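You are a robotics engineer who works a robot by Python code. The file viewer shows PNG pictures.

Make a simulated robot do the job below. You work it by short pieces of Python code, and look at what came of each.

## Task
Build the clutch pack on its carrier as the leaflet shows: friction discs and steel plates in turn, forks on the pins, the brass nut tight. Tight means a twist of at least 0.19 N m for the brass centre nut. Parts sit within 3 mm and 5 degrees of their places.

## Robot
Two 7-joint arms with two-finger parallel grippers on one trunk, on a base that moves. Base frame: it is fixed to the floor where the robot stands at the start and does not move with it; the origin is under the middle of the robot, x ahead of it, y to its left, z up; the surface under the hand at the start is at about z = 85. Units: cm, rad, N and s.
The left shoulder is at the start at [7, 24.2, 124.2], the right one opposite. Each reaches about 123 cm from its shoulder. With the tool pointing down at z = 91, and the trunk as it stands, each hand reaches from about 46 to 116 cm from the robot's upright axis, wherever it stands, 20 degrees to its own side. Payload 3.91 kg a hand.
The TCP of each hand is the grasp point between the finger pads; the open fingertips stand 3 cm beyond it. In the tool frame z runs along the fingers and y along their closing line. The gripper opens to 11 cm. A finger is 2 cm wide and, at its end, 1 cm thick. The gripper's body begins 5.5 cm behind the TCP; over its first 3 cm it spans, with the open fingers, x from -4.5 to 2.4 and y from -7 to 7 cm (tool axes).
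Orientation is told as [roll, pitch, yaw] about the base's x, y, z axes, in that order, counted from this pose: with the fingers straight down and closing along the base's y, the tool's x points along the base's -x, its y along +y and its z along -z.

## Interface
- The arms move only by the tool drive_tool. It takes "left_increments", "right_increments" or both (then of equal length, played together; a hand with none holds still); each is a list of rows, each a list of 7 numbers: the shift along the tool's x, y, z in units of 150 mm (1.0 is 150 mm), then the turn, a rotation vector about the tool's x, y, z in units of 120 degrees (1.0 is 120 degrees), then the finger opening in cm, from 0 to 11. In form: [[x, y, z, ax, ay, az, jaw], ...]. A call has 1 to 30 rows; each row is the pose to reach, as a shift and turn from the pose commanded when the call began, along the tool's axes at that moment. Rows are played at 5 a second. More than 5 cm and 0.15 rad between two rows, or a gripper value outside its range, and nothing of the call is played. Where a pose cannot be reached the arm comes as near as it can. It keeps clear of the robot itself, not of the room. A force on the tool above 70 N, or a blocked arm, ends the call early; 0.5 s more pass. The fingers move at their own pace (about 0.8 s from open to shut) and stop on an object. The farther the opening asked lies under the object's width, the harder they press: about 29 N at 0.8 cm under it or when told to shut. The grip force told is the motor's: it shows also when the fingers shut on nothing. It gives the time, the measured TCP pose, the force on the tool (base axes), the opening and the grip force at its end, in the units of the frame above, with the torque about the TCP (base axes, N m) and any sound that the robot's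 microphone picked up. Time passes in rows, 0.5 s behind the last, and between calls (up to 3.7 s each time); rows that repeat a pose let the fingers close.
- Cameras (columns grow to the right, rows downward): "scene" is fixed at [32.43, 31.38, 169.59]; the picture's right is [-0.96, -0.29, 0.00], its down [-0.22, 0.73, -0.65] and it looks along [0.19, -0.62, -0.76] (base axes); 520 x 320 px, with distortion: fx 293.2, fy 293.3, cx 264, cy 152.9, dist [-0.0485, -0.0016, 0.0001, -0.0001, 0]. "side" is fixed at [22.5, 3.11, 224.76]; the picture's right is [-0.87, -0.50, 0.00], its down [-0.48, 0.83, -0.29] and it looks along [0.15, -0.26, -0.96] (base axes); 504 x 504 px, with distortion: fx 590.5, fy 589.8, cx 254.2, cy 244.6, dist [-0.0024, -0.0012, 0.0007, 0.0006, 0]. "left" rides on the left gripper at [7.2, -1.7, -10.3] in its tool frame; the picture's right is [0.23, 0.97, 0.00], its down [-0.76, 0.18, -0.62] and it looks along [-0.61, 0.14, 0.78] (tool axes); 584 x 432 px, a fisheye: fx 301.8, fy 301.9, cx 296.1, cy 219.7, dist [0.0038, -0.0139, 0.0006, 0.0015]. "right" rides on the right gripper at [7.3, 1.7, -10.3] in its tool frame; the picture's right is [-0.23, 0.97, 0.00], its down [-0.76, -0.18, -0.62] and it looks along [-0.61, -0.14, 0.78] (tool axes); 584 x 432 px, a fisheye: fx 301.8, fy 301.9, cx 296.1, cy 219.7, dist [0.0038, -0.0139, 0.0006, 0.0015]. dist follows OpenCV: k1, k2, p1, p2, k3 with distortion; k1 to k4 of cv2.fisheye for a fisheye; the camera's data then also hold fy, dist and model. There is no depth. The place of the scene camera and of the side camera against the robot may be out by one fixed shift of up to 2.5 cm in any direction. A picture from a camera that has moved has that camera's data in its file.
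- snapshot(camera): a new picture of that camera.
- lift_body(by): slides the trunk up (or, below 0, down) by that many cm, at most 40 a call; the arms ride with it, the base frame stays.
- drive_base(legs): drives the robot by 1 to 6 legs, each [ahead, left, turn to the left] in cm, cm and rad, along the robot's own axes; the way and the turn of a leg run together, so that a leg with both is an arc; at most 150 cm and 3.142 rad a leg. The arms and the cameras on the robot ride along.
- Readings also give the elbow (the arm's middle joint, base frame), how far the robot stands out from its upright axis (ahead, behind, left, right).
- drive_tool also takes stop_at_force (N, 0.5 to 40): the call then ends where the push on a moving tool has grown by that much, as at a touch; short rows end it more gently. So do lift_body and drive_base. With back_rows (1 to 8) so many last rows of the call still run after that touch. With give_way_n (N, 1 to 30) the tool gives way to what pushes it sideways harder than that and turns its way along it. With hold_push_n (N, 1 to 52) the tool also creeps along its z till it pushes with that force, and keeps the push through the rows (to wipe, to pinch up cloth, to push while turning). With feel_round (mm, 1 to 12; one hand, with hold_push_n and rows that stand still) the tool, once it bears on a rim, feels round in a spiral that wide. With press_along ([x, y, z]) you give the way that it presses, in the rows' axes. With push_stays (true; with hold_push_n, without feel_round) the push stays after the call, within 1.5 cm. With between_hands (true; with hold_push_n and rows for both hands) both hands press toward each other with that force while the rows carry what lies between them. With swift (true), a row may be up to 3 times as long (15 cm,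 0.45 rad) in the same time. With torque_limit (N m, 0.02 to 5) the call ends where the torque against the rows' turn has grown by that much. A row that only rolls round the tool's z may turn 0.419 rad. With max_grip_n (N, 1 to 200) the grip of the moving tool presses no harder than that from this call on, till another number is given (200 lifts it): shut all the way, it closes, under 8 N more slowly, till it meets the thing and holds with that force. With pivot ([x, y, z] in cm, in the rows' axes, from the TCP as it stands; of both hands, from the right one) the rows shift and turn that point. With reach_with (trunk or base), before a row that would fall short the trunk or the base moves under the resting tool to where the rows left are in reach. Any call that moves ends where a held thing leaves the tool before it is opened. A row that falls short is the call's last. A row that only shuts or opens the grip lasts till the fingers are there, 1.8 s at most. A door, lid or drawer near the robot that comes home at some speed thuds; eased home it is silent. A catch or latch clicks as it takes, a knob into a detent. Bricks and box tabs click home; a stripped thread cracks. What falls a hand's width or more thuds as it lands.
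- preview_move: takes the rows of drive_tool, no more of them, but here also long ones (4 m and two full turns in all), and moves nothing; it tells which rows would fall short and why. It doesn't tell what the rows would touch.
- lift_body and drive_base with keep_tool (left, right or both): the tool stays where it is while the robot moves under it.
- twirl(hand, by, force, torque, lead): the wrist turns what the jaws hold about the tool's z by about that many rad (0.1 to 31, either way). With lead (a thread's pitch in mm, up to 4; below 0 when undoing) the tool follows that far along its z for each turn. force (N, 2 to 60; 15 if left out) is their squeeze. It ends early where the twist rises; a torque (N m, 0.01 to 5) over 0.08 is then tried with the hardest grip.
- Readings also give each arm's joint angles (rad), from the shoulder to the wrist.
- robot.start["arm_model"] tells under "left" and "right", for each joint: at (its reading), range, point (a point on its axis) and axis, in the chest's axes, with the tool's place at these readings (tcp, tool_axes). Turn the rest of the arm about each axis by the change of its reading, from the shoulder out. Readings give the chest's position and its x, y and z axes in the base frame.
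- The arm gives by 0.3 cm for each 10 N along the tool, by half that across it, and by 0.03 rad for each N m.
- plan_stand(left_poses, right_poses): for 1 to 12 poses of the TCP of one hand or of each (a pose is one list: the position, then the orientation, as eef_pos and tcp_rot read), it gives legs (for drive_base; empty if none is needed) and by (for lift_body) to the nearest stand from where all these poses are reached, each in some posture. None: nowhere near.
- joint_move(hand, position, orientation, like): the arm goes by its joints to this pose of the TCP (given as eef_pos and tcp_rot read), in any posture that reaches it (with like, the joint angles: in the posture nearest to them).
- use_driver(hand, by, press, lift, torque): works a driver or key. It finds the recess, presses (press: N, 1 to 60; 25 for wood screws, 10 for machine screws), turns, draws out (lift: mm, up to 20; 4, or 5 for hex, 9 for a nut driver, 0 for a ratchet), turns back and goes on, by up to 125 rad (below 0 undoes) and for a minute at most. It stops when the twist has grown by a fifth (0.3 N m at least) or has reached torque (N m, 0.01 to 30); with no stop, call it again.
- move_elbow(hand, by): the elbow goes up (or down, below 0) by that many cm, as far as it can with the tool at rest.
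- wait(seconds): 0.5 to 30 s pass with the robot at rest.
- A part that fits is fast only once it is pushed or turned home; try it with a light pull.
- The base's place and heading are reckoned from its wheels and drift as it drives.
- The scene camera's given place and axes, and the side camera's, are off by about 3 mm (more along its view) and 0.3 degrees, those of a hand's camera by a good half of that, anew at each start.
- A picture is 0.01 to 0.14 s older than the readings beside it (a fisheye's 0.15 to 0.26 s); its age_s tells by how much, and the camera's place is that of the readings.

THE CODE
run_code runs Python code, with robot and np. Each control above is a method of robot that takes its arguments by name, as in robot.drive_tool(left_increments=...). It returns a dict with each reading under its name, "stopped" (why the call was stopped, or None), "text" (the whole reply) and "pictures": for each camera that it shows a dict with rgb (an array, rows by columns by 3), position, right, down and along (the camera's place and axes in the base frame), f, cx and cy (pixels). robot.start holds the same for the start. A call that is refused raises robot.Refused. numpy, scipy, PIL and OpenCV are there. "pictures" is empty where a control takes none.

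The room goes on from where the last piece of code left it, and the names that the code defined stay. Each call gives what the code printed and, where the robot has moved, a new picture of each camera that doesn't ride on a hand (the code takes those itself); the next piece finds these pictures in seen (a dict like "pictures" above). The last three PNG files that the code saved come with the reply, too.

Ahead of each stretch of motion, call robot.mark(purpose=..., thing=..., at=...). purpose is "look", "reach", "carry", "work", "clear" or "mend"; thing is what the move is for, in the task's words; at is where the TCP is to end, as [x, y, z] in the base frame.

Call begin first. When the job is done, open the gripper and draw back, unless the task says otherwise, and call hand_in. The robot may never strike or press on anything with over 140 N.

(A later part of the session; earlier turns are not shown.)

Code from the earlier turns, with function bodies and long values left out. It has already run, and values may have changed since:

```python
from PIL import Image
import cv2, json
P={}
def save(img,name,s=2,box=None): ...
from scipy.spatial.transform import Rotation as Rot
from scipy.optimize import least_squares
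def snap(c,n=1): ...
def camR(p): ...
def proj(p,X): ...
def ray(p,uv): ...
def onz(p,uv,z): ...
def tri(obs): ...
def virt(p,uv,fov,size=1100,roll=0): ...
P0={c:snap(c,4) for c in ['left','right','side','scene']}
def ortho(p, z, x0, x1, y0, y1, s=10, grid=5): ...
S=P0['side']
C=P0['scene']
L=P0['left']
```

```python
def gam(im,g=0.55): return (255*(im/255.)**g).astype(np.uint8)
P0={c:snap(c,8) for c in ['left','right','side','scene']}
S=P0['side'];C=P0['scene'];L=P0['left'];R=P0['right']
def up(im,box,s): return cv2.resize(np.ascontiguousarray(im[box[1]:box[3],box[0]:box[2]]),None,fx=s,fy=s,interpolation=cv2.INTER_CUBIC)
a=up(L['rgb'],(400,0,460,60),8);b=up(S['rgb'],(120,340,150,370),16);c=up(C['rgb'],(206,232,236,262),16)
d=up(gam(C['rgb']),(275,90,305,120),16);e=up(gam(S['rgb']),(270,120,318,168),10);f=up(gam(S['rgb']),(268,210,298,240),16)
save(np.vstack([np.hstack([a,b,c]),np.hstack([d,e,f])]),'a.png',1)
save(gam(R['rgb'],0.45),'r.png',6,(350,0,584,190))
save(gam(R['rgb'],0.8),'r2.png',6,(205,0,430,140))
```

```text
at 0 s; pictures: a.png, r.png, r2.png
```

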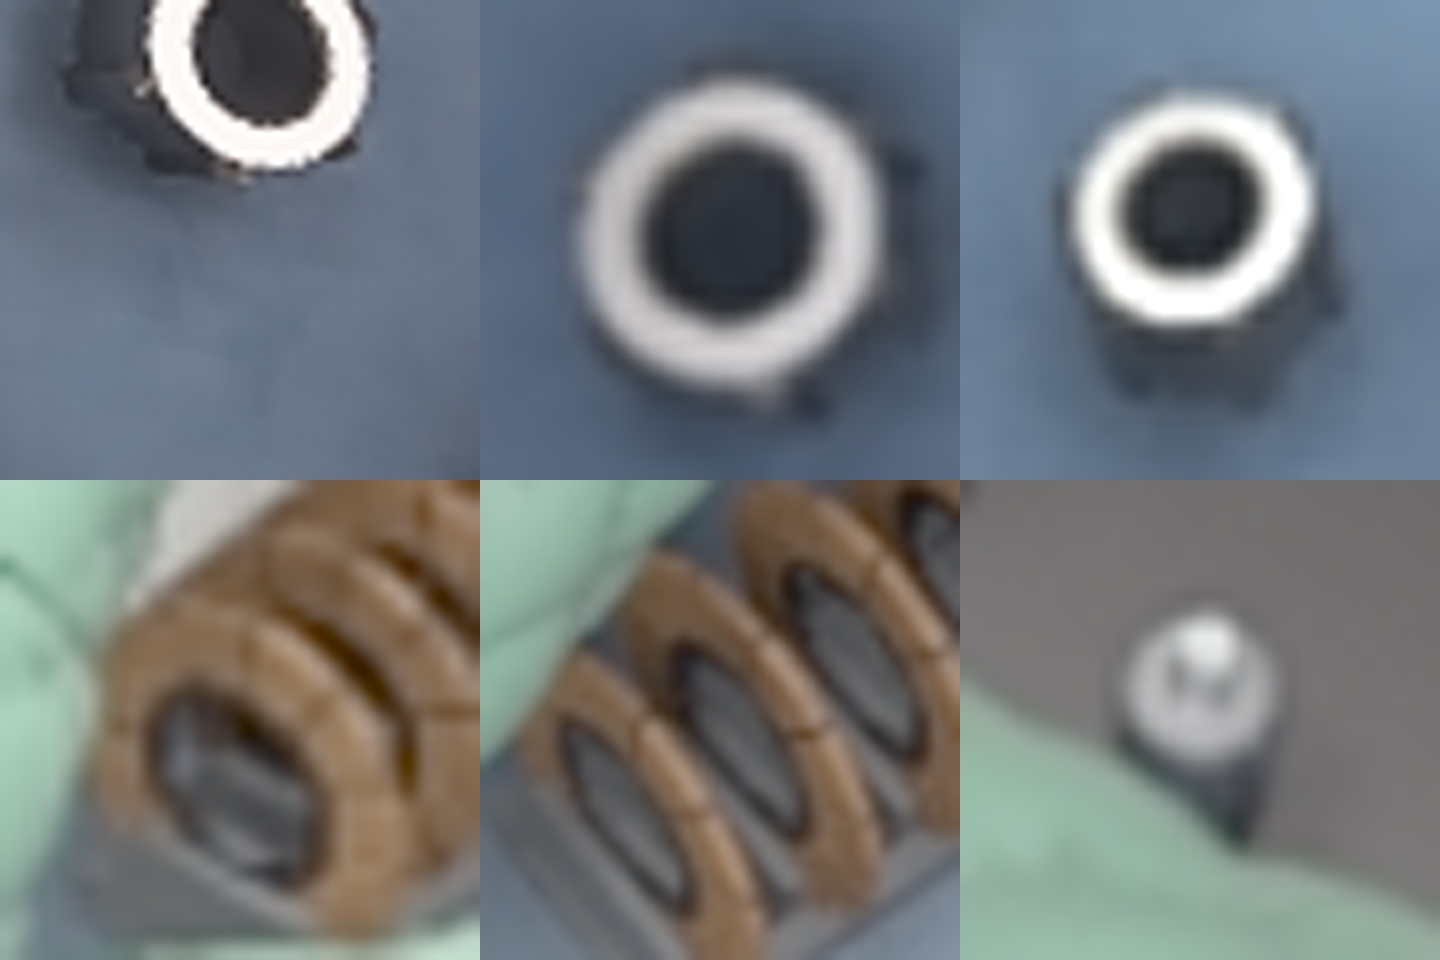

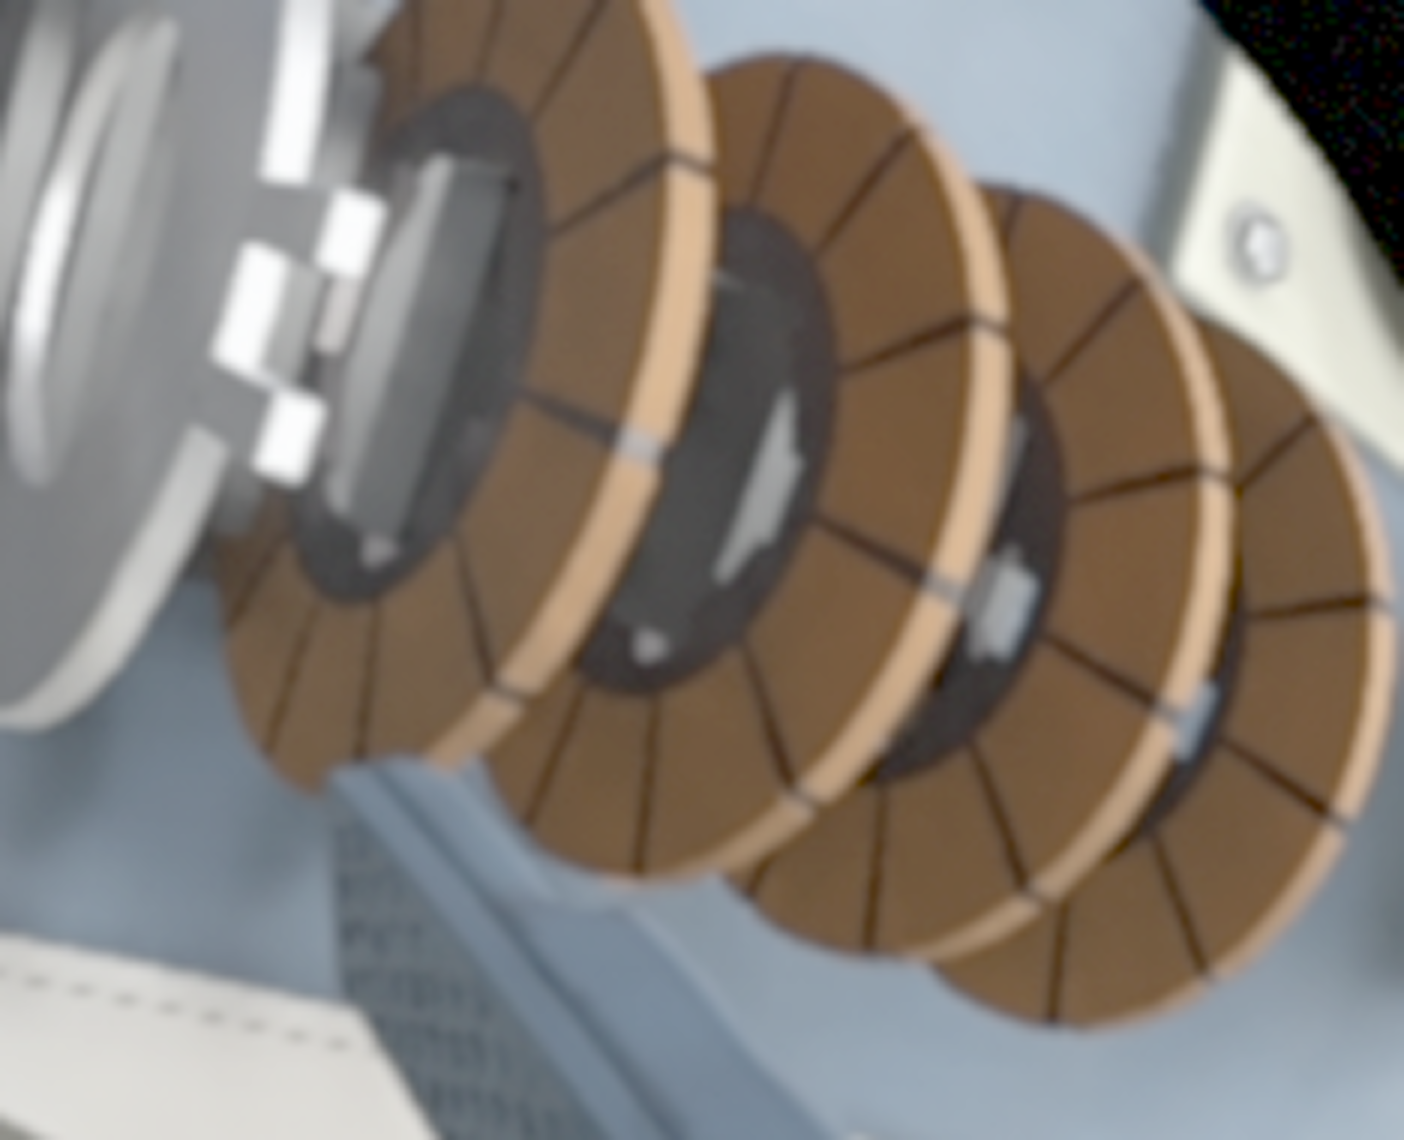

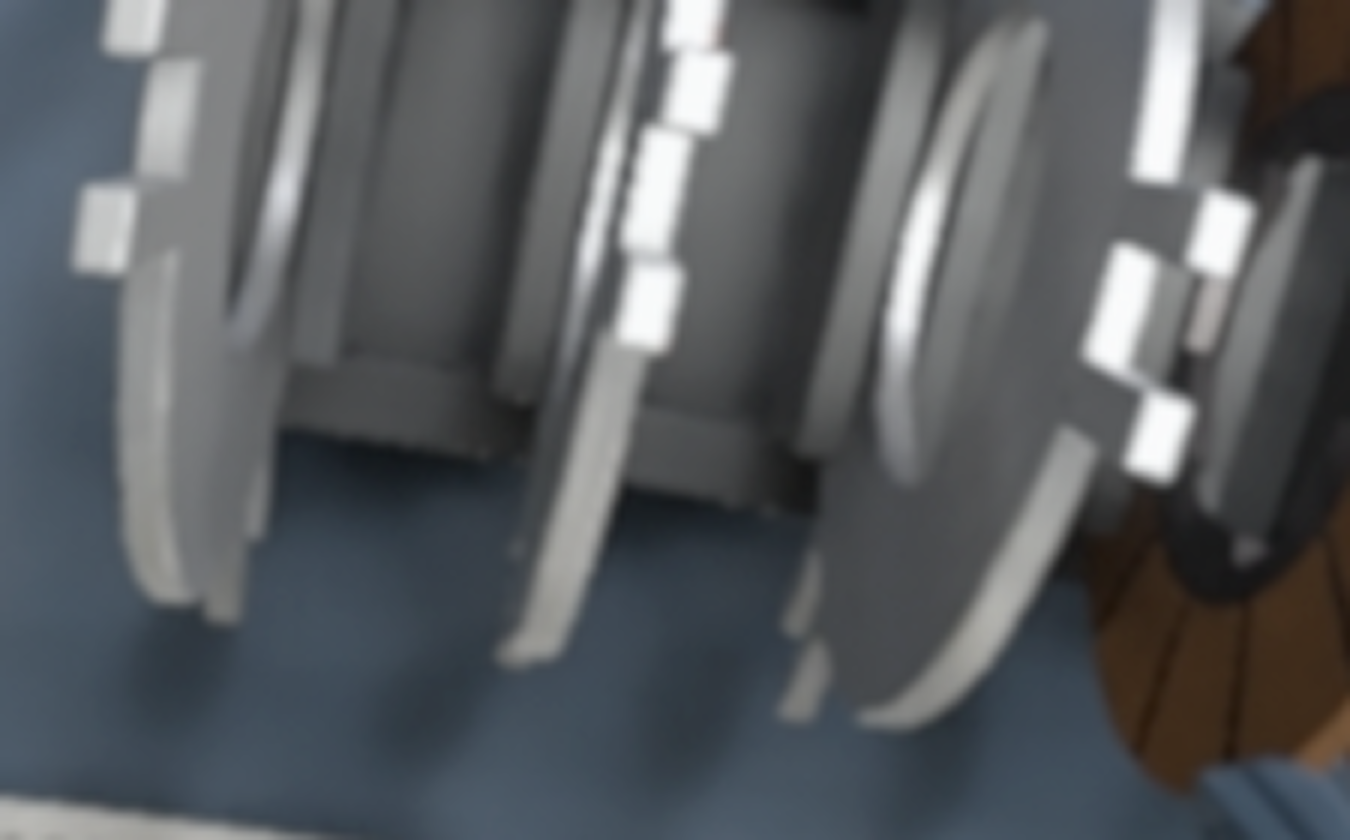

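```python
def px(u,v,s,o=(0,0)): return np.array([(u+.5)/s-.5+o[0],(v+.5)/s-.5+o[1]])
def marks(p,box,s,g=1,step=10):
    im=up(gam(p['rgb'],g),box,s)
    for u in range(int(np.ceil(box[0]/step)*step),box[2],step):
        x=int((u-box[0]+.5)*s); cv2.line(im,(x,0),(x,8),(255,255,0),1); cv2.putText(im,str(u),(x-12,20),0,0.4,(255,255,0),1)
    for v in range(int(np.ceil(box[1]/step)*step),box[3],step):
        y=int((v-box[1]+.5)*s); cv2.line(im,(0,y),(8,y),(255,255,0),1); cv2.putText(im,str(v),(10,y+4),0,0.4,(255,255,0),1)
    return im
save(marks(L,(190,0,550,170),4),'a.png',1)
save(marks(S,(30,215,240,440),6),'b.png',1)
save(marks(C,(140,140,300,320),7),'c.png',1)
```

```text
at 0 s; pictures: a.png, b.png, c.png
```

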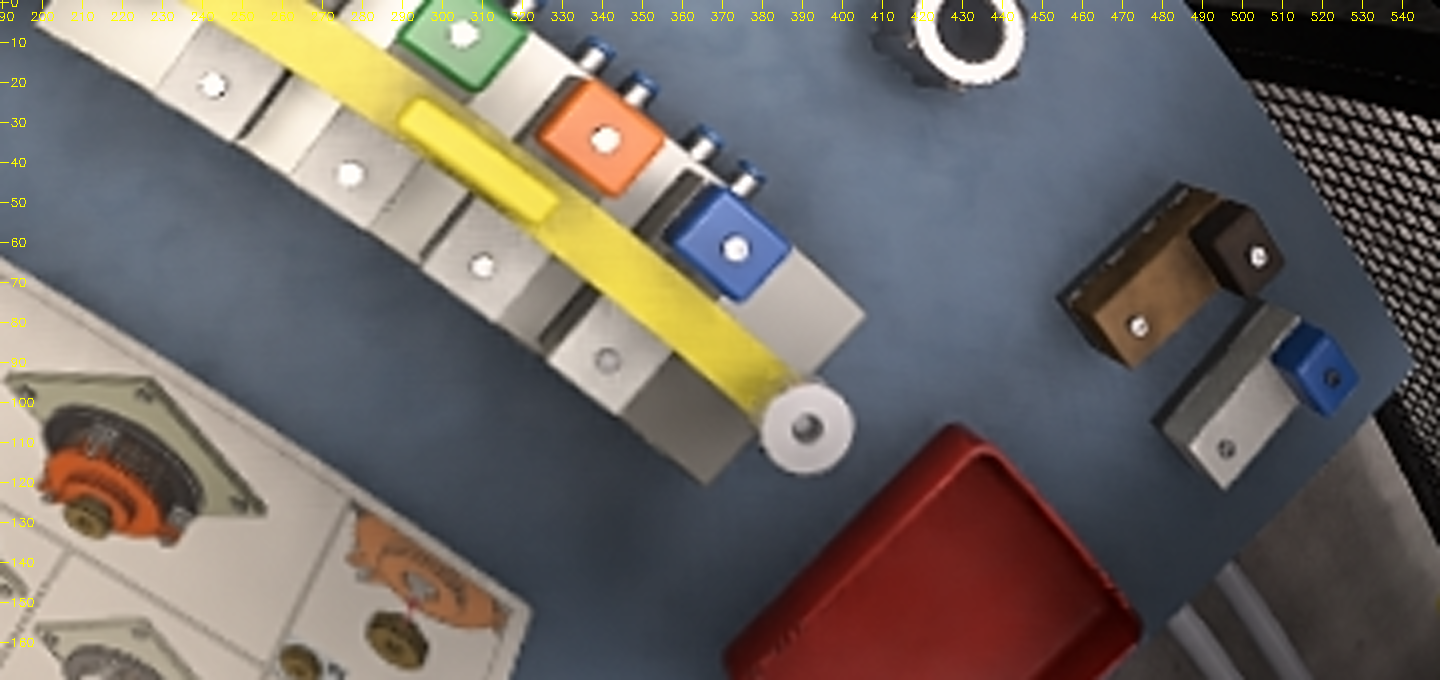

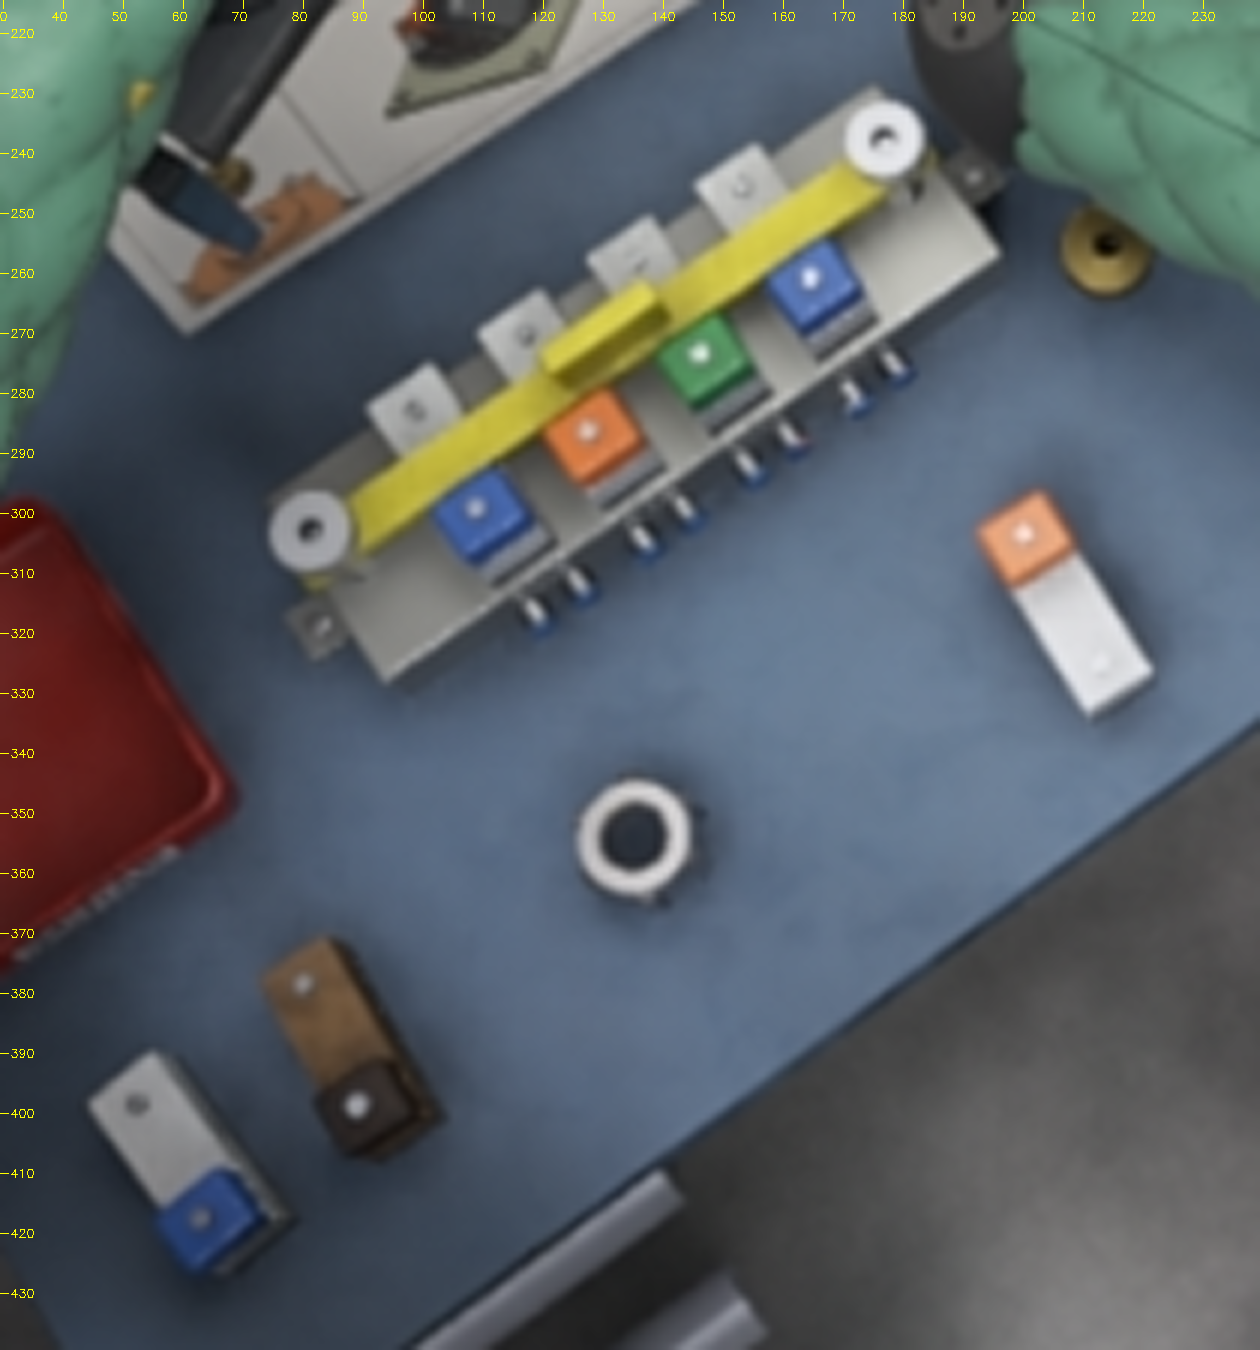

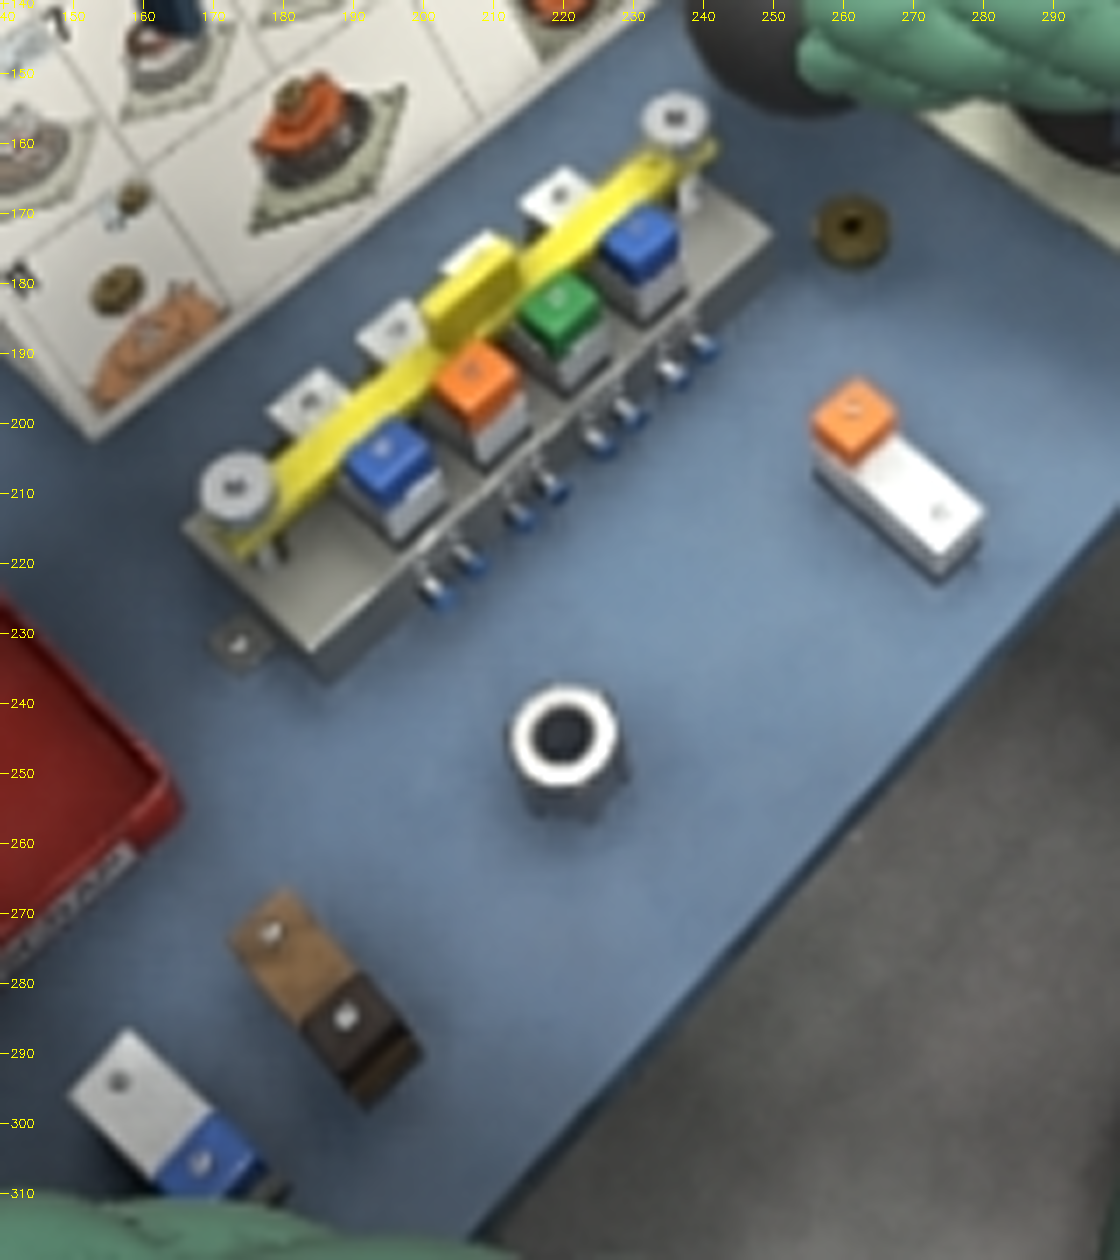

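```python
l=lambda u,v:('L',px(u,v,4,(190,0))); s_=lambda u,v:('S',px(u,v,6,(30,215))); c_=lambda u,v:('C',px(u,v,7,(140,140)))
s2=lambda u,v:('S',px(u,v,7,(240,70))); r2=lambda u,v:('R',px(u,v,6,(205,0))); r1=lambda u,v:('R',px(u,v,6,(350,0))); c2=lambda u,v:('C',px(u,v,10,(250,60)))
s3=lambda u,v:('S',px(u,v,6,(0,70))); c3=lambda u,v:('C',px(u,v,7,(110,50)))
OBS={
'hub':[l(971,31),s_(634,837),c_(564,735)],
'nutA':[l(807,428),s_(310,530),c_(237,486)],
'nutB':[s_(884,139),c_(675,117)],
'v1':[l(735,249),s_(476,509),c_(383,447)],
'v2':[l(605,140),s_(588,430),c_(472,370)],
'v3':[l(464,34),s_(700,353),c_(557,296)],
'w1':[l(608,360),s_(415,411),c_(310,401)],
'w2':[l(483,266),s_(526,335),c_(397,329)],
'w4':[l(213,85),s_(742,188),c_(559,194)],
'b1':[l(1139,326),s_(303,984),c_(272,932)],
'b2':[l(1259,257),s_(357,1105),c_(346,1017)],
'g1':[l(1227,449),s_(137,1103),c_(119,1082)],
'g2':[l(1333,378),s_(200,1218),c_(201,1162)],
'mc':[l(866,315),s_(386,684),c_(310,652)],
'o':[s_(1024,534),c_(853,408)],
'brass':[s_(1106,244),c_(851,226)],
'lc':[l(533,607),s_(188,336),c_(93,443)],
'lt':[s3(927,45),c3(680,85)],
'p7A':[r2(105,228),s2(803,150),c2(708,103)],
'p6A':[r2(650,305),s2(722,205)],'p6B':[r2(700,92),s2(750,235)],
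'p5A':[r2(1160,437),s2(643,257)],'p5B':[r2(1220,233),s2(672,289)],
'bolt':[r1(1257,245),s2(330,882)],'corner':[r1(1172,280),s2(338,833)],
'vl':[('R',px(311,257,2)),s2(762,25)],
}
def adj(p,t,w):
    q=dict(p); M=Rot.from_rotvec(w).as_matrix()
    q['position']=p['position']+t
    for k in ['right','down','along']: q[k]=M@p[k]
    return q
cams0={'L':L,'R':R,'S':S,'C':C}
names=list(OBS)
def mk(x):
    sh=x[:3]; o={}
    for i,k in enumerate('LRSC'):
        o[k]=adj(cams0[k],x[3+6*i:6+6*i]+(sh if k in 'SC' else 0),x[6+6*i:9+6*i])
    return o
def res(x):
    cs=mk(x); X=x[27:].reshape(-1,3); r=[x[:3]/1.5]
    for i,k in enumerate('LRSC'):
        f=1 if k in 'SC' else .6
        r+= [x[3+6*i:6+6*i]/(0.25*f),x[6+6*i:9+6*i]/(0.004*f)]
    for n,Xi in zip(names,X):
        for k,uv in OBS[n]: r.append((proj(cs[k],Xi)-uv)/(0.25 if k!='R' else .6))
    return np.concatenate(r)
x0=np.concatenate([np.zeros(27)]+[tri([(cams0[k],uv) for k,uv in OBS[n]])[0] for n in names])
sol=least_squares(res,x0,loss='soft_l1')
print(sol.cost,sol.x[:3],sol.x[3:27].reshape(4,6))
cov=np.linalg.inv(sol.jac.T@sol.jac); sd=np.sqrt(np.diag(cov))
CS=mk(sol.x); CALX=sol.x[:27].copy()
PTS=dict(zip(names,sol.x[27:].reshape(-1,3)))
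for i,n in enumerate(names): print(n,PTS[n],sd[27+3*i:30+3*i],[np.round(proj(CS[k],PTS[n])-uv,1) for k,uv in OBS[n]])
```

```text
13.129557975013835 [ 1.126  0.919 -0.52 ] [[-0.07   0.014 -0.032  0.001  0.001 -0.   ]
 [ 0.059 -0.022  0.037 -0.001 -0.001  0.001]
 [-0.005 -0.072 -0.001 -0.001 -0.003 -0.004]
 [ 0.03   0.097 -0.013  0.002  0.002 -0.002]]
hub [55.379  3.673 88.586] [0.173 0.206 0.265] [array([-0.1, -0.4]), array([-0.3,  0.1]), array([-0.3,  0. ])]
nutA [70.311  0.174 95.278] [0.177 0.195 0.248] [array([-0.,  0.]), array([0.1, 0.2]), array([-0.1, -0.1])]
nutB [ 59.947 -23.288  95.356] [0.163 0.176 0.311] [array([-0., -0.]), array([0.1, 0. ])]
v1 [65.709 -3.585 94.547] [0.165 0.183 0.25 ] [array([-0. , -0.1]), array([-0.1,  0. ]), array([-0.1,  0. ])]
v2 [63.673 -8.167 94.612] [0.159 0.171 0.262] [array([-0.,  0.]), array([0.1, 0.2]), array([-0.1, -0.1])]
v3 [ 61.629 -12.737  94.693] [0.153 0.163 0.263] [array([-0., -0.]), array([0. , 0.2]), array([-0.1, -0.1])]
w1 [70.605 -5.784 92.34 ] [0.177 0.181 0.281] [array([0.1, 0. ]), array([ 0. , -0.2]), array([0.2, 0.1])]
w2 [ 68.611 -10.375  92.301] [0.17  0.17  0.286] [array([ 0., -0.]), array([-0.1, -0.1]), array([0.2, 0.1])]
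w4 [ 64.564 -19.557  92.358] [0.158 0.166 0.287] [array([0.1, 0.1]), array([ 0.1, -0.4]), array([0.2, 0. ])]
b1 [63.097 14.369 88.506] [0.181 0.241 0.268] [array([-0. ,  0.1]), array([0.2, 0.1]), array([-0., -0.])]
b2 [58.273 16.816 90.784] [0.177 0.248 0.26 ] [array([-0., -0.]), array([-0. ,  0.1]), array([-0.1, -0.1])]
g1 [66.054 21.043 88.343] [0.192 0.265 0.276] [array([-0. ,  0.1]), array([0.1, 0.1]), array([ 0., -0.])]
g2 [60.988 22.884 90.643] [0.187 0.269 0.265] [array([0. , 0.2]), array([ 0.2, -0.1]), array([0.1, 0.1])]
mc [66.904  3.458 88.502] [0.178 0.209 0.278] [array([ 0. , -0.1]), array([-0.2, -0.2]), array([0. , 0.1])]
o [ 48.192 -13.435  90.642] [0.162 0.187 0.344] [array([-0.1, -0.1]), array([0.2, 0. ])]
brass [ 52.208 -25.782  86.691] [0.158 0.178 0.355] [array([0., 0.]), array([-0., -0.])]
lc [82.97  -4.285 85.058] [0.228 0.195 0.326] [array([-0.,  0.]), array([-0., -0.]), array([0.1, 0. ])]
lt [ 79.569 -49.046 111.189] [0.214 0.204 0.296] [array([0.1, 0. ]), array([-0.2, -0. ])]
p7A [ 41.621 -76.227  97.815] [0.146 0.174 0.3  ] [array([0.1, 0.1]), array([ 0.1, -0. ]), array([0.1, 0.1])]
p6A [ 43.086 -72.88   97.792] [0.146 0.148 0.244] [array([0., 0.]), array([0., 0.])]
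p6B [ 41.697 -72.258  97.88 ] [0.145 0.147 0.23 ] [array([0., 0.]), array([0., 0.])]
p5A [ 44.522 -69.604  97.981] [0.146 0.145 0.199] [array([-0. , -0.1]), array([-0.1, -0. ])]
p5B [ 43.105 -68.989  97.98 ] [0.144 0.146 0.199] [array([-0. , -0.2]), array([-0.2, -0.1])]
bolt [ 44.385 -48.238  86.561] [0.15  0.149 0.208] [array([-0. ,  0.2]), array([0.1, 0. ])]
corner [ 45.144 -50.147  86.295] [0.151 0.149 0.208] [array([ 0. , -0.3]), array([-0.1, -0.1])]
vl [ 46.854 -86.637  87.708] [0.337 0.903 1.441] [array([-0.1,  0.3]), array([0. , 0.2])]
at 0 s; pictures: none, as the robot has not moved
```

```python
Rc=CS['R'];Sc=CS['S'];Cc=CS['C'];Lc=CS['L']
def fixcam(p,k):
    i='LRSC'.index(k); return adj(p,CALX[3+6*i:6+6*i]+CALX[:3],CALX[6+6*i:9+6*i])
AZ=np.radians(-24.0); U=np.array([np.cos(AZ),np.sin(AZ),0]); V=np.array([-np.sin(AZ),np.cos(AZ),0]); Z=np.array([0,0,1.])
def uvz(X): X=np.asarray(X); return np.array([X@U,X@V,X@Z]).T
for n in ['p7A','p6A','p6B','p5A','p5B','hub','brass','bolt','corner','lc','lt','vl','nutB']: print(n,uvz(PTS[n]))
def plane_view(p,O,ex,ey,half,s=60,g=1):
    a=np.arange(-half,half,1/s); A,B=np.meshgrid(a,-a)
    m=proj(p,np.asarray(O)+A[...,None]*ex+B[...,None]*ey).astype(np.float32)
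    return cv2.remap(gam(p['rgb'],g),m[...,0],m[...,1],cv2.INTER_CUBIC)
def gridit(im,half,s,circ=(),al=0.25):
    ov=im.copy()
    for k in range(-int(half),int(half)+1):
        c=int(round((k+half)*s)); cv2.line(ov,(c,0),(c,im.shape[0]),(255,255,0) if k else (255,0,0),1); cv2.line(ov,(0,c),(im.shape[1],c),(255,255,0) if k else (255,0,0),1)
    for r in circ: cv2.circle(ov,(int(half*s),int(half*s)),int(round(r*s)),(0,255,0),1)
    return cv2.addWeighted(ov,al,im,1-al,0)
c5=(PTS['p5A']+PTS['p5B'])/2; c5[2]=91.2
O4=c5+3.6*V-0.22*V
save(gridit(plane_view(Rc,O4,U,Z,7,70,0.45),7,70,(5,2.5)),'a.png',1)
O7=c5-7.2*V+0.15*V
save(np.hstack([gridit(plane_view(Sc,O7,U,Z,8,40,0.7),8,40,(5,2.5)),gridit(plane_view(Sc,c5+14.4*V+.2*V,U,Z,8,40,0.6),8,40,(5,2.5))]),'b.png',1)
save(np.hstack([gridit(plane_view(Rc,c5-.15*V,U,Z,8,40,0.7),8,40,(5,2.5)),gridit(plane_view(Cc,c5+14.4*V+.2*V,U,Z,8,40,0.6),8,40,(5,2.5))]),'c.png',1)
```

```text
p7A [ 69.027 -52.709  97.815]
p6A [ 69.004 -49.055  97.792]
p6B [ 67.482 -49.051  97.88 ]
p5A [ 68.983 -45.478  97.981]
p5B [ 67.438 -45.492  97.98 ]
hub [49.098 25.88  88.586]
brass [58.181 -2.319 86.691]
bolt [ 60.168 -26.015  86.561]
corner [ 61.638 -27.45   86.295]
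lc [77.54  29.832 85.058]
lt [ 92.639 -12.442 111.189]
vl [ 78.042 -60.09   87.708]
nutB [64.236  3.108 95.356]
at 0 s; pictures: a.png, b.png, c.png
```

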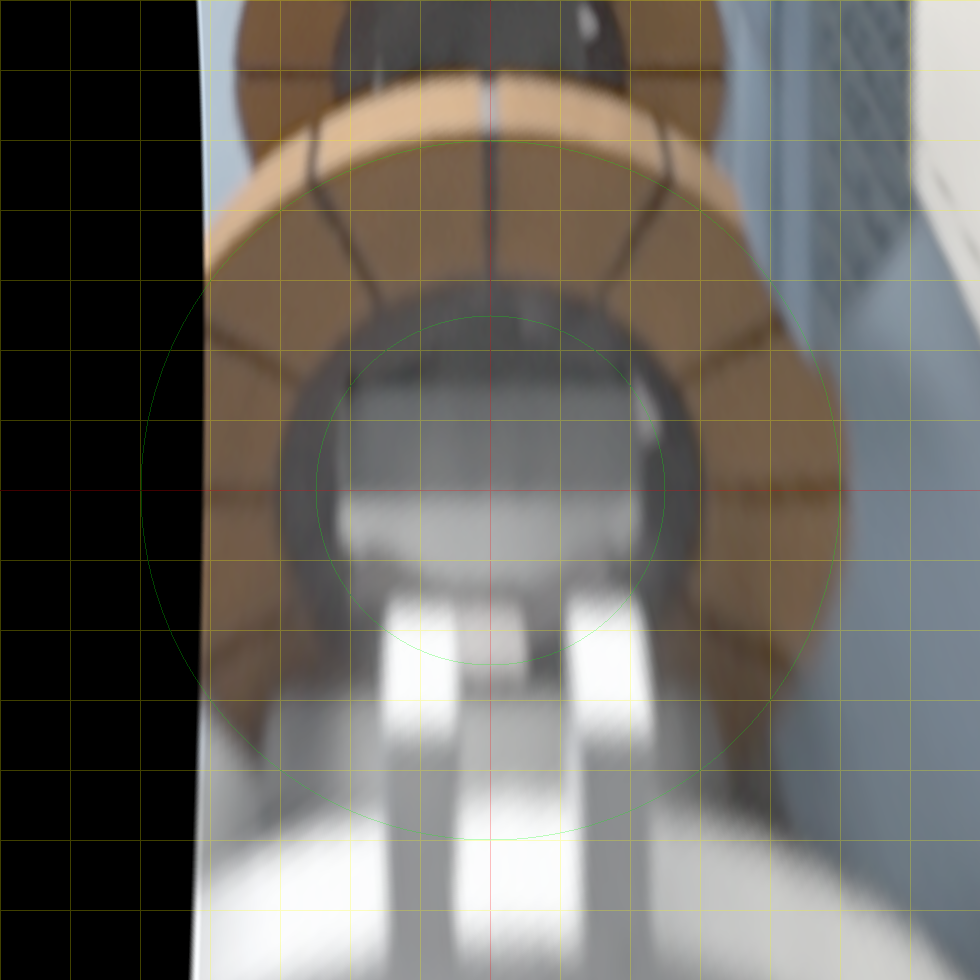

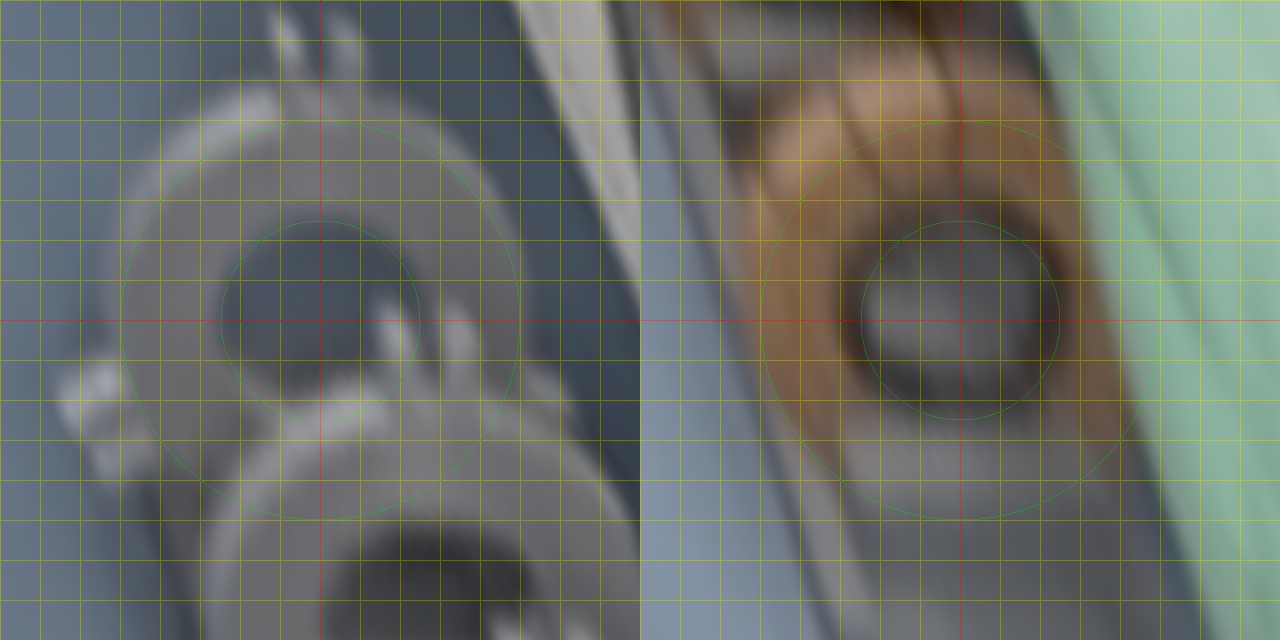

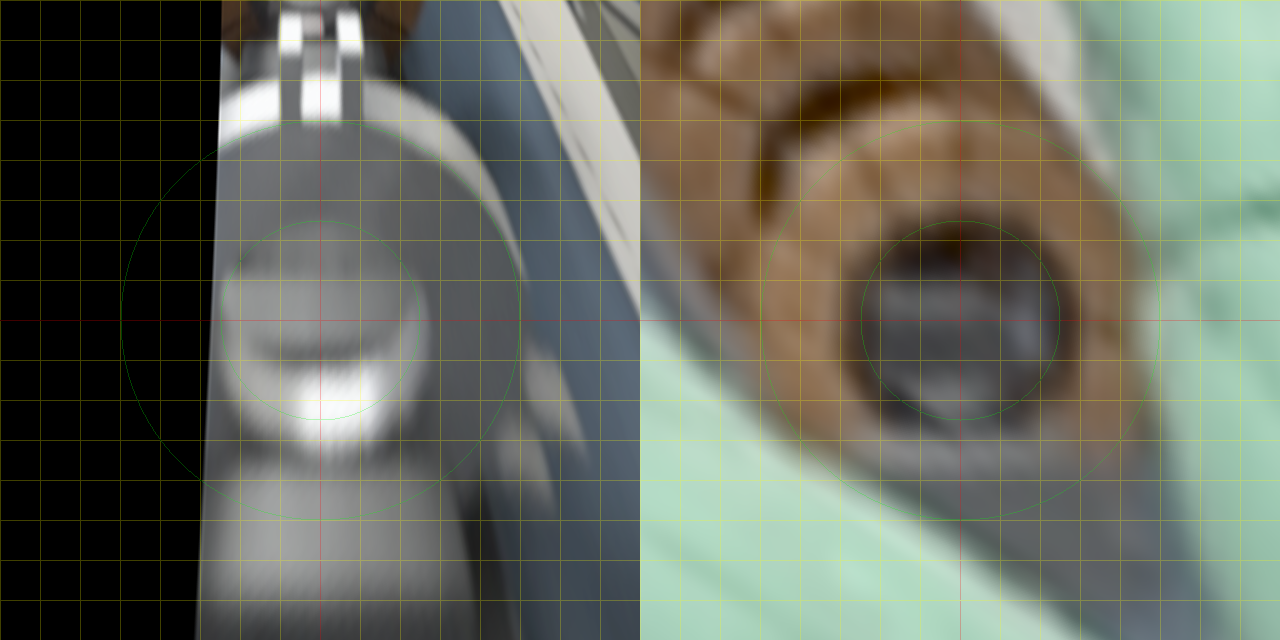

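```python
R0=np.diag([-1.,1,-1])
def rpy2R(r): return Rot.from_euler('xyz',r).as_matrix()@R0
def R2rpy(M): return Rot.from_matrix(M@R0.T).as_euler('xyz')
st=robot.start
def pose(st,h): return np.array(st[h+'_eef_pos'],float),rpy2R(st[h+'_tcp_rot'])
ims=[]
for h,p in [('left',L),('right',R)]:
    t,M=pose(st,h)
    print(h,'cam in tool',M.T@(p['position']-t),camR(p)@M)
    row=[]
    for sg in (1,-1):
        row.append(gridit(plane_view(p,t+sg*5.5*M[:,1],M[:,0],M[:,2],4,75,0.5),4,75))
    ims.append(np.hstack(row))
save(np.vstack(ims),'a.png',1)
AM=st['arm_model']
def fk(h,q,chest,cax):
    m=AM[h]; Rm=np.eye(3); t=np.zeros(3); pts=[]; axs=[]
    for i in range(7):
        a=np.array(m['axis'][i]);a/=np.linalg.norm(a); p=np.array(m['point'][i])
        pts.append(Rm@p+t); axs.append(Rm@a)
        Ri=Rot.from_rotvec(a*(q[i]-m['at'][i])).as_matrix()
        t=Rm@(p-Ri@p)+t; Rm=Rm@Ri
    Cm=np.array(cax).T
    return Cm@(Rm@np.array(m['tcp'])+t)+chest, Cm@Rm@np.array(m['tool_axes']).T, np.array(pts)@Cm.T+chest, np.array(axs)@Cm.T
for h in ['left','right']:
    t,M,pts,ax=fk(h,st[h+'_joint angles'],np.array(st['chest position']),st['chest axes'])
    print(t,R2rpy(M),pts)
# bench corners and wall
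for uv in [(459,173),(349,62),(57,467)]: print(uvz(onz(Sc,uv,85)))
save(gam(C['rgb'],0.6),'c.png',2.5); save(gam(S['rgb'],0.5),'s.png',2)
```

```text
left cam in tool [  7.298  -1.657 -10.472] [[ 0.227  0.974  0.   ]
 [-0.762  0.178 -0.622]
 [-0.606  0.141  0.783]]
right cam in tool [  7.121   1.8   -10.379] [[-0.226  0.974 -0.   ]
 [-0.761 -0.177 -0.624]
 [-0.608 -0.141  0.781]]
[ 69.008 -11.568 120.853] [-0.003 -0.011  0.   ] [[  6.94   15.58  124.219]
 [  6.94   24.24  124.22 ]
 [ 22.466  28.877 125.058]
 [ 59.669  36.233 127.932]
 [ 65.084  21.289 131.968]
 [ 68.793 -11.511 139.854]
 [ 68.855 -11.527 134.354]]
[ 47.701 -74.753 100.634] [-0.002 -0.011 -0.001] [[  6.941 -15.6   124.214]
 [  6.941 -24.26  124.214]
 [ 21.147 -24.799 116.406]
 [ 54.734 -29.582  99.205]
 [ 54.584 -44.981 104.864]
 [ 47.488 -74.711 119.636]
 [ 47.552 -74.72  114.135]]
[ 39.488 -65.817  85.   ]
[ 81.893 -63.904  85.   ]
[39.244 53.567 85.   ]
at 0 s; pictures: a.png, c.png, s.png
```

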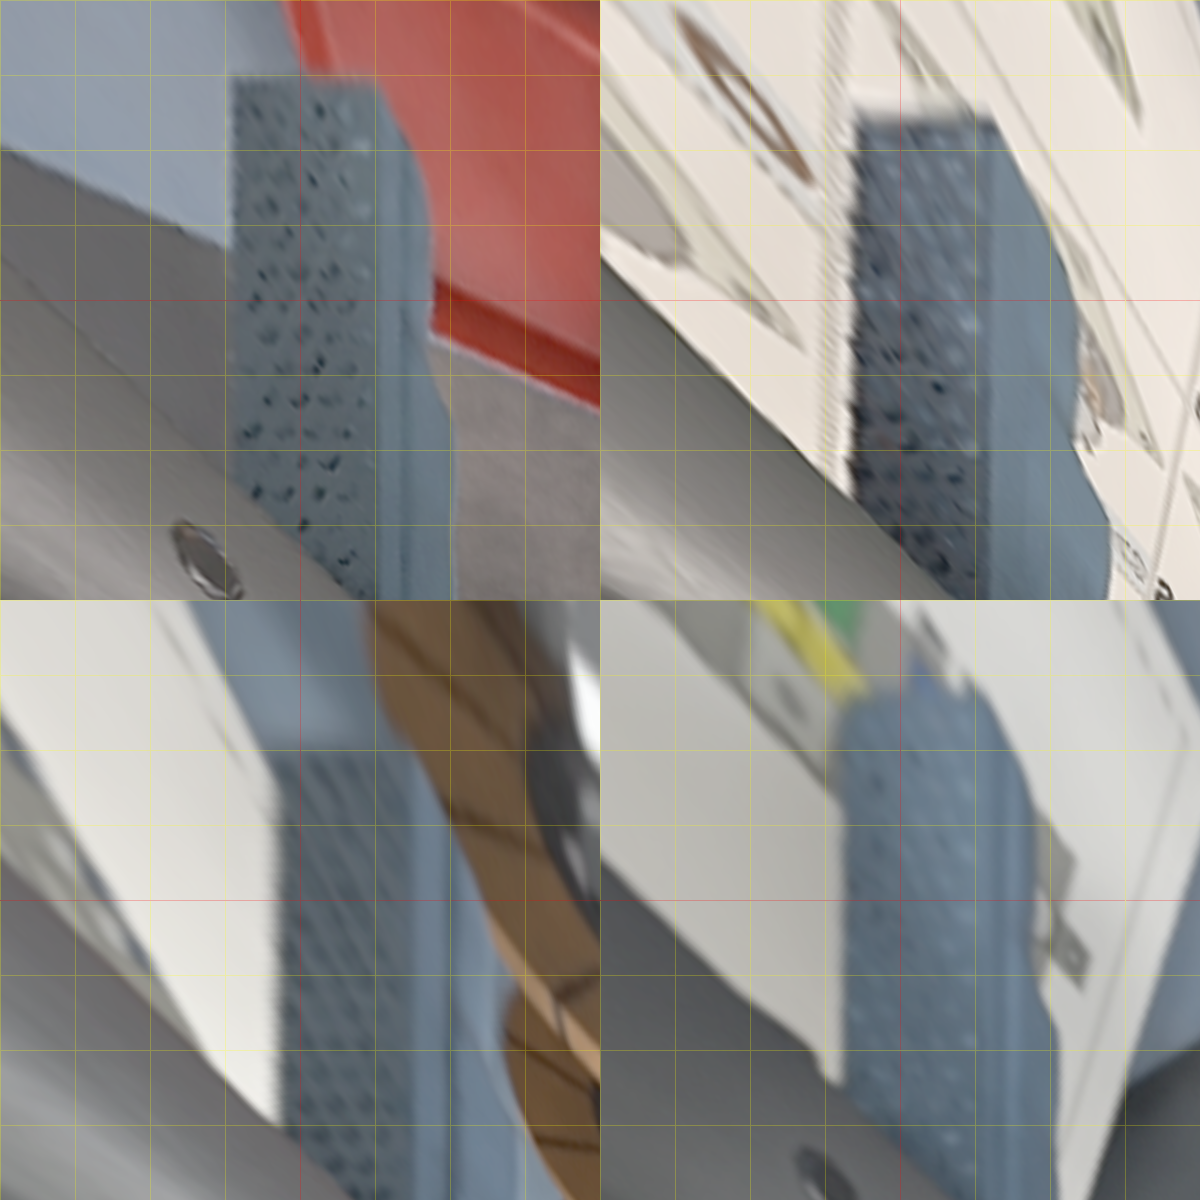

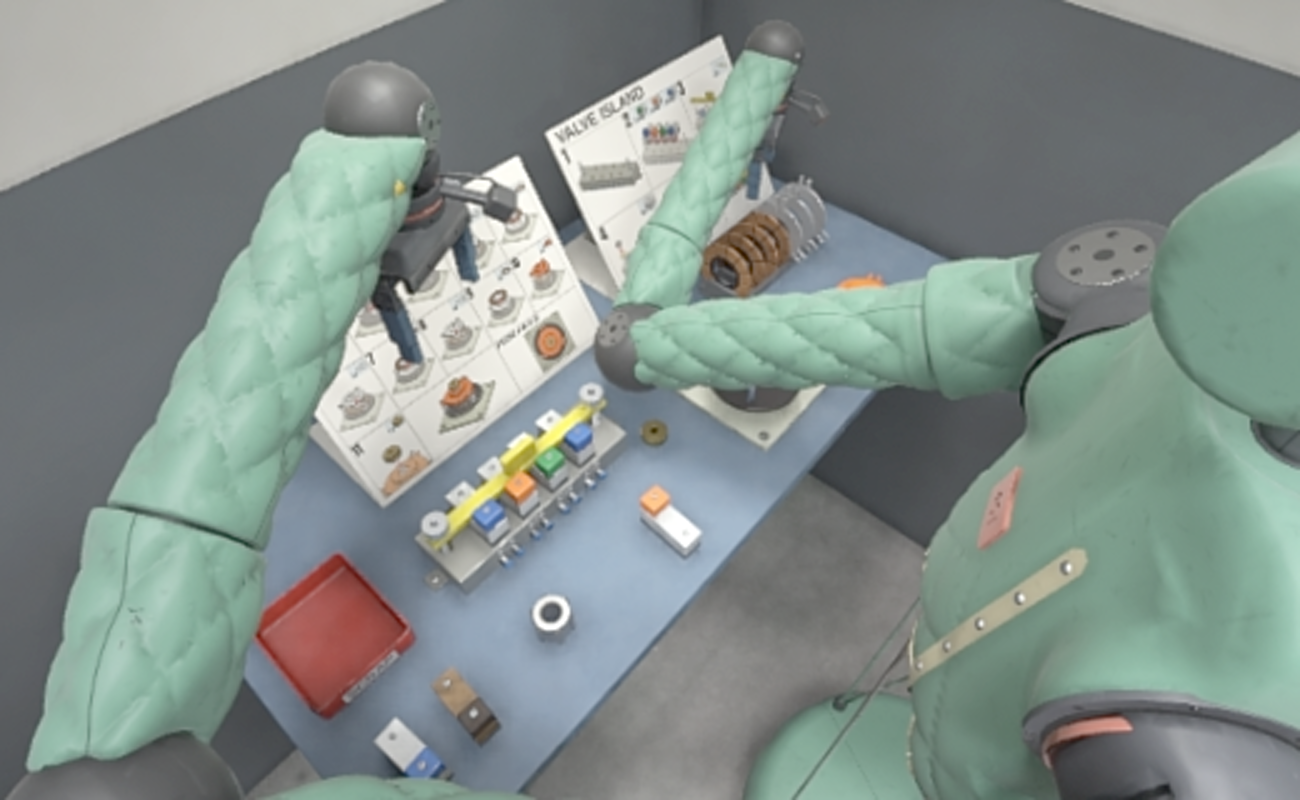

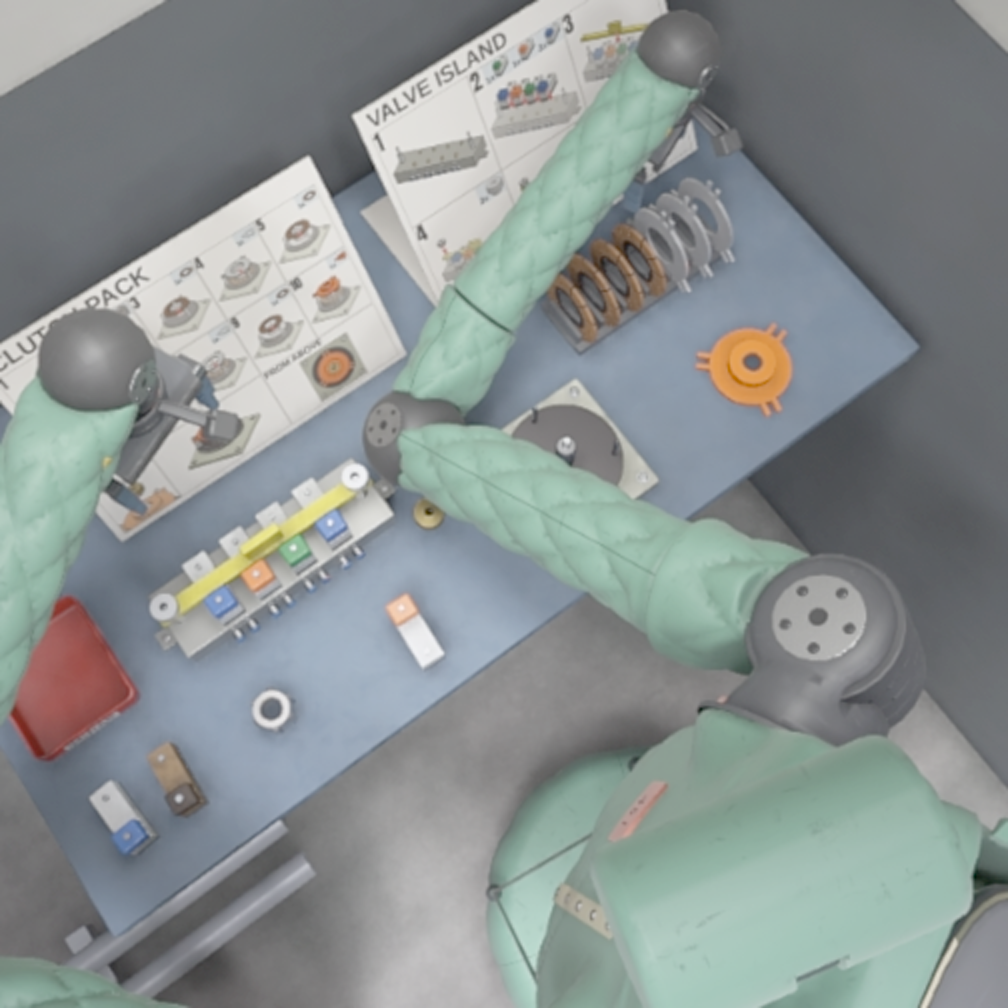

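```python
print('wall',uvz(onz(Sc,(374,241),0)),uvz(onz(Sc,(488,377),0)))
print('bench',uvz(onz(Sc,(371,77),85)),uvz(onz(Sc,(175,93),85)))
for uv in [(338,833),(627,1191)]: print(uvz(onz(Sc,s2(*uv)[1],86.2)))
print(uvz(onz(Cc,c2(566,1205)[1],86.2)))
for z in (86.6,87,87.4):
    pp=np.array([uvz(onz(Sc,s2(190,988)[1],z)),uvz(onz(Sc,s2(472,1100)[1],z)),uvz(onz(Cc,c2(497,998)[1],z))])
    c=pp.mean(0); d=pp-c; print(z,c,np.hypot(d[:,0],d[:,1]),np.degrees(np.arctan2(d[:,1],d[:,0])))
def W(u,v,z): return u*U+v*V+z*Z
def ik(h,t,M,q0,chest,cax,wq=0.02,elb=None):
    rg=np.array(AM[h]['range'])
    def f(q):
        tt,MM,pts,_=fk(h,q,chest,cax)
        r=[(tt-t),30*Rot.from_matrix(MM@M.T).as_rotvec(),wq*(q-q0)]
        if elb is not None: r.append([0.1*(pts[3][2]-elb)])
        return np.concatenate(r)
    s=least_squares(f,np.clip(q0,rg[:,0]+1e-3,rg[:,1]-1e-3),bounds=(rg[:,0],rg[:,1]),max_nfev=60)
    return s.x,np.linalg.norm(f(s.x)[:6])
def hdir(az): return np.array([np.cos(np.radians(az)),np.sin(np.radians(az)),0])
def toolR(n,t,al):
    # n: disc normal on the camera side, t: the disc's "top" direction; al: angle between hand and disc plane
    a=np.radians(al); b=np.cos(a)*t+np.sin(a)*n; x=np.cos(a)*n-np.sin(a)*t; z=-b
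    return np.stack([x,np.cross(z,x),z],1)
save(np.hstack([gridit(plane_view(Sc,W(53.3,-19.1,87),-V,U,10,32,0.6),10,32,(6,7.2)),gridit(plane_view(Cc,W(53.3,-19.1,87),-V,U,10,32,0.6),10,32,(6,7.2))]),'a.png',1)
save(virt(L,(135,58),12,700,roll=213),'b.png',1)
save(np.vstack([np.hstack([virt(L,(80,165),11,600,roll=205),virt(L,(220,175),11,600,roll=205)]),np.hstack([virt(L,(272,202),11,600,roll=205),virt(L,(220,115),13,600,roll=205)])]),'c.png',1)
```

```text
wall [ 49.404 -66.912   0.   ] [-16.494 -67.095   0.   ]
bench [ 74.696 -65.732  85.   ] [102.043 -20.191  85.   ]
[ 61.637 -27.489  86.2  ]
[ 44.848 -27.453  86.2  ]
[ 44.416 -10.099  86.2  ]
86.6 [ 54.013 -20.07   86.6  ] [5.9   5.999 5.092] [   5.134 -124.202  119.456]
87 [ 53.889 -19.906  87.   ] [5.902 6.024 5.219] [   4.463 -123.65   119.197]
87.4 [ 53.766 -19.742  87.4  ] [5.904 6.049 5.345] [   3.791 -123.103  118.95 ]
at 0 s; pictures: a.png, b.png, c.png
```

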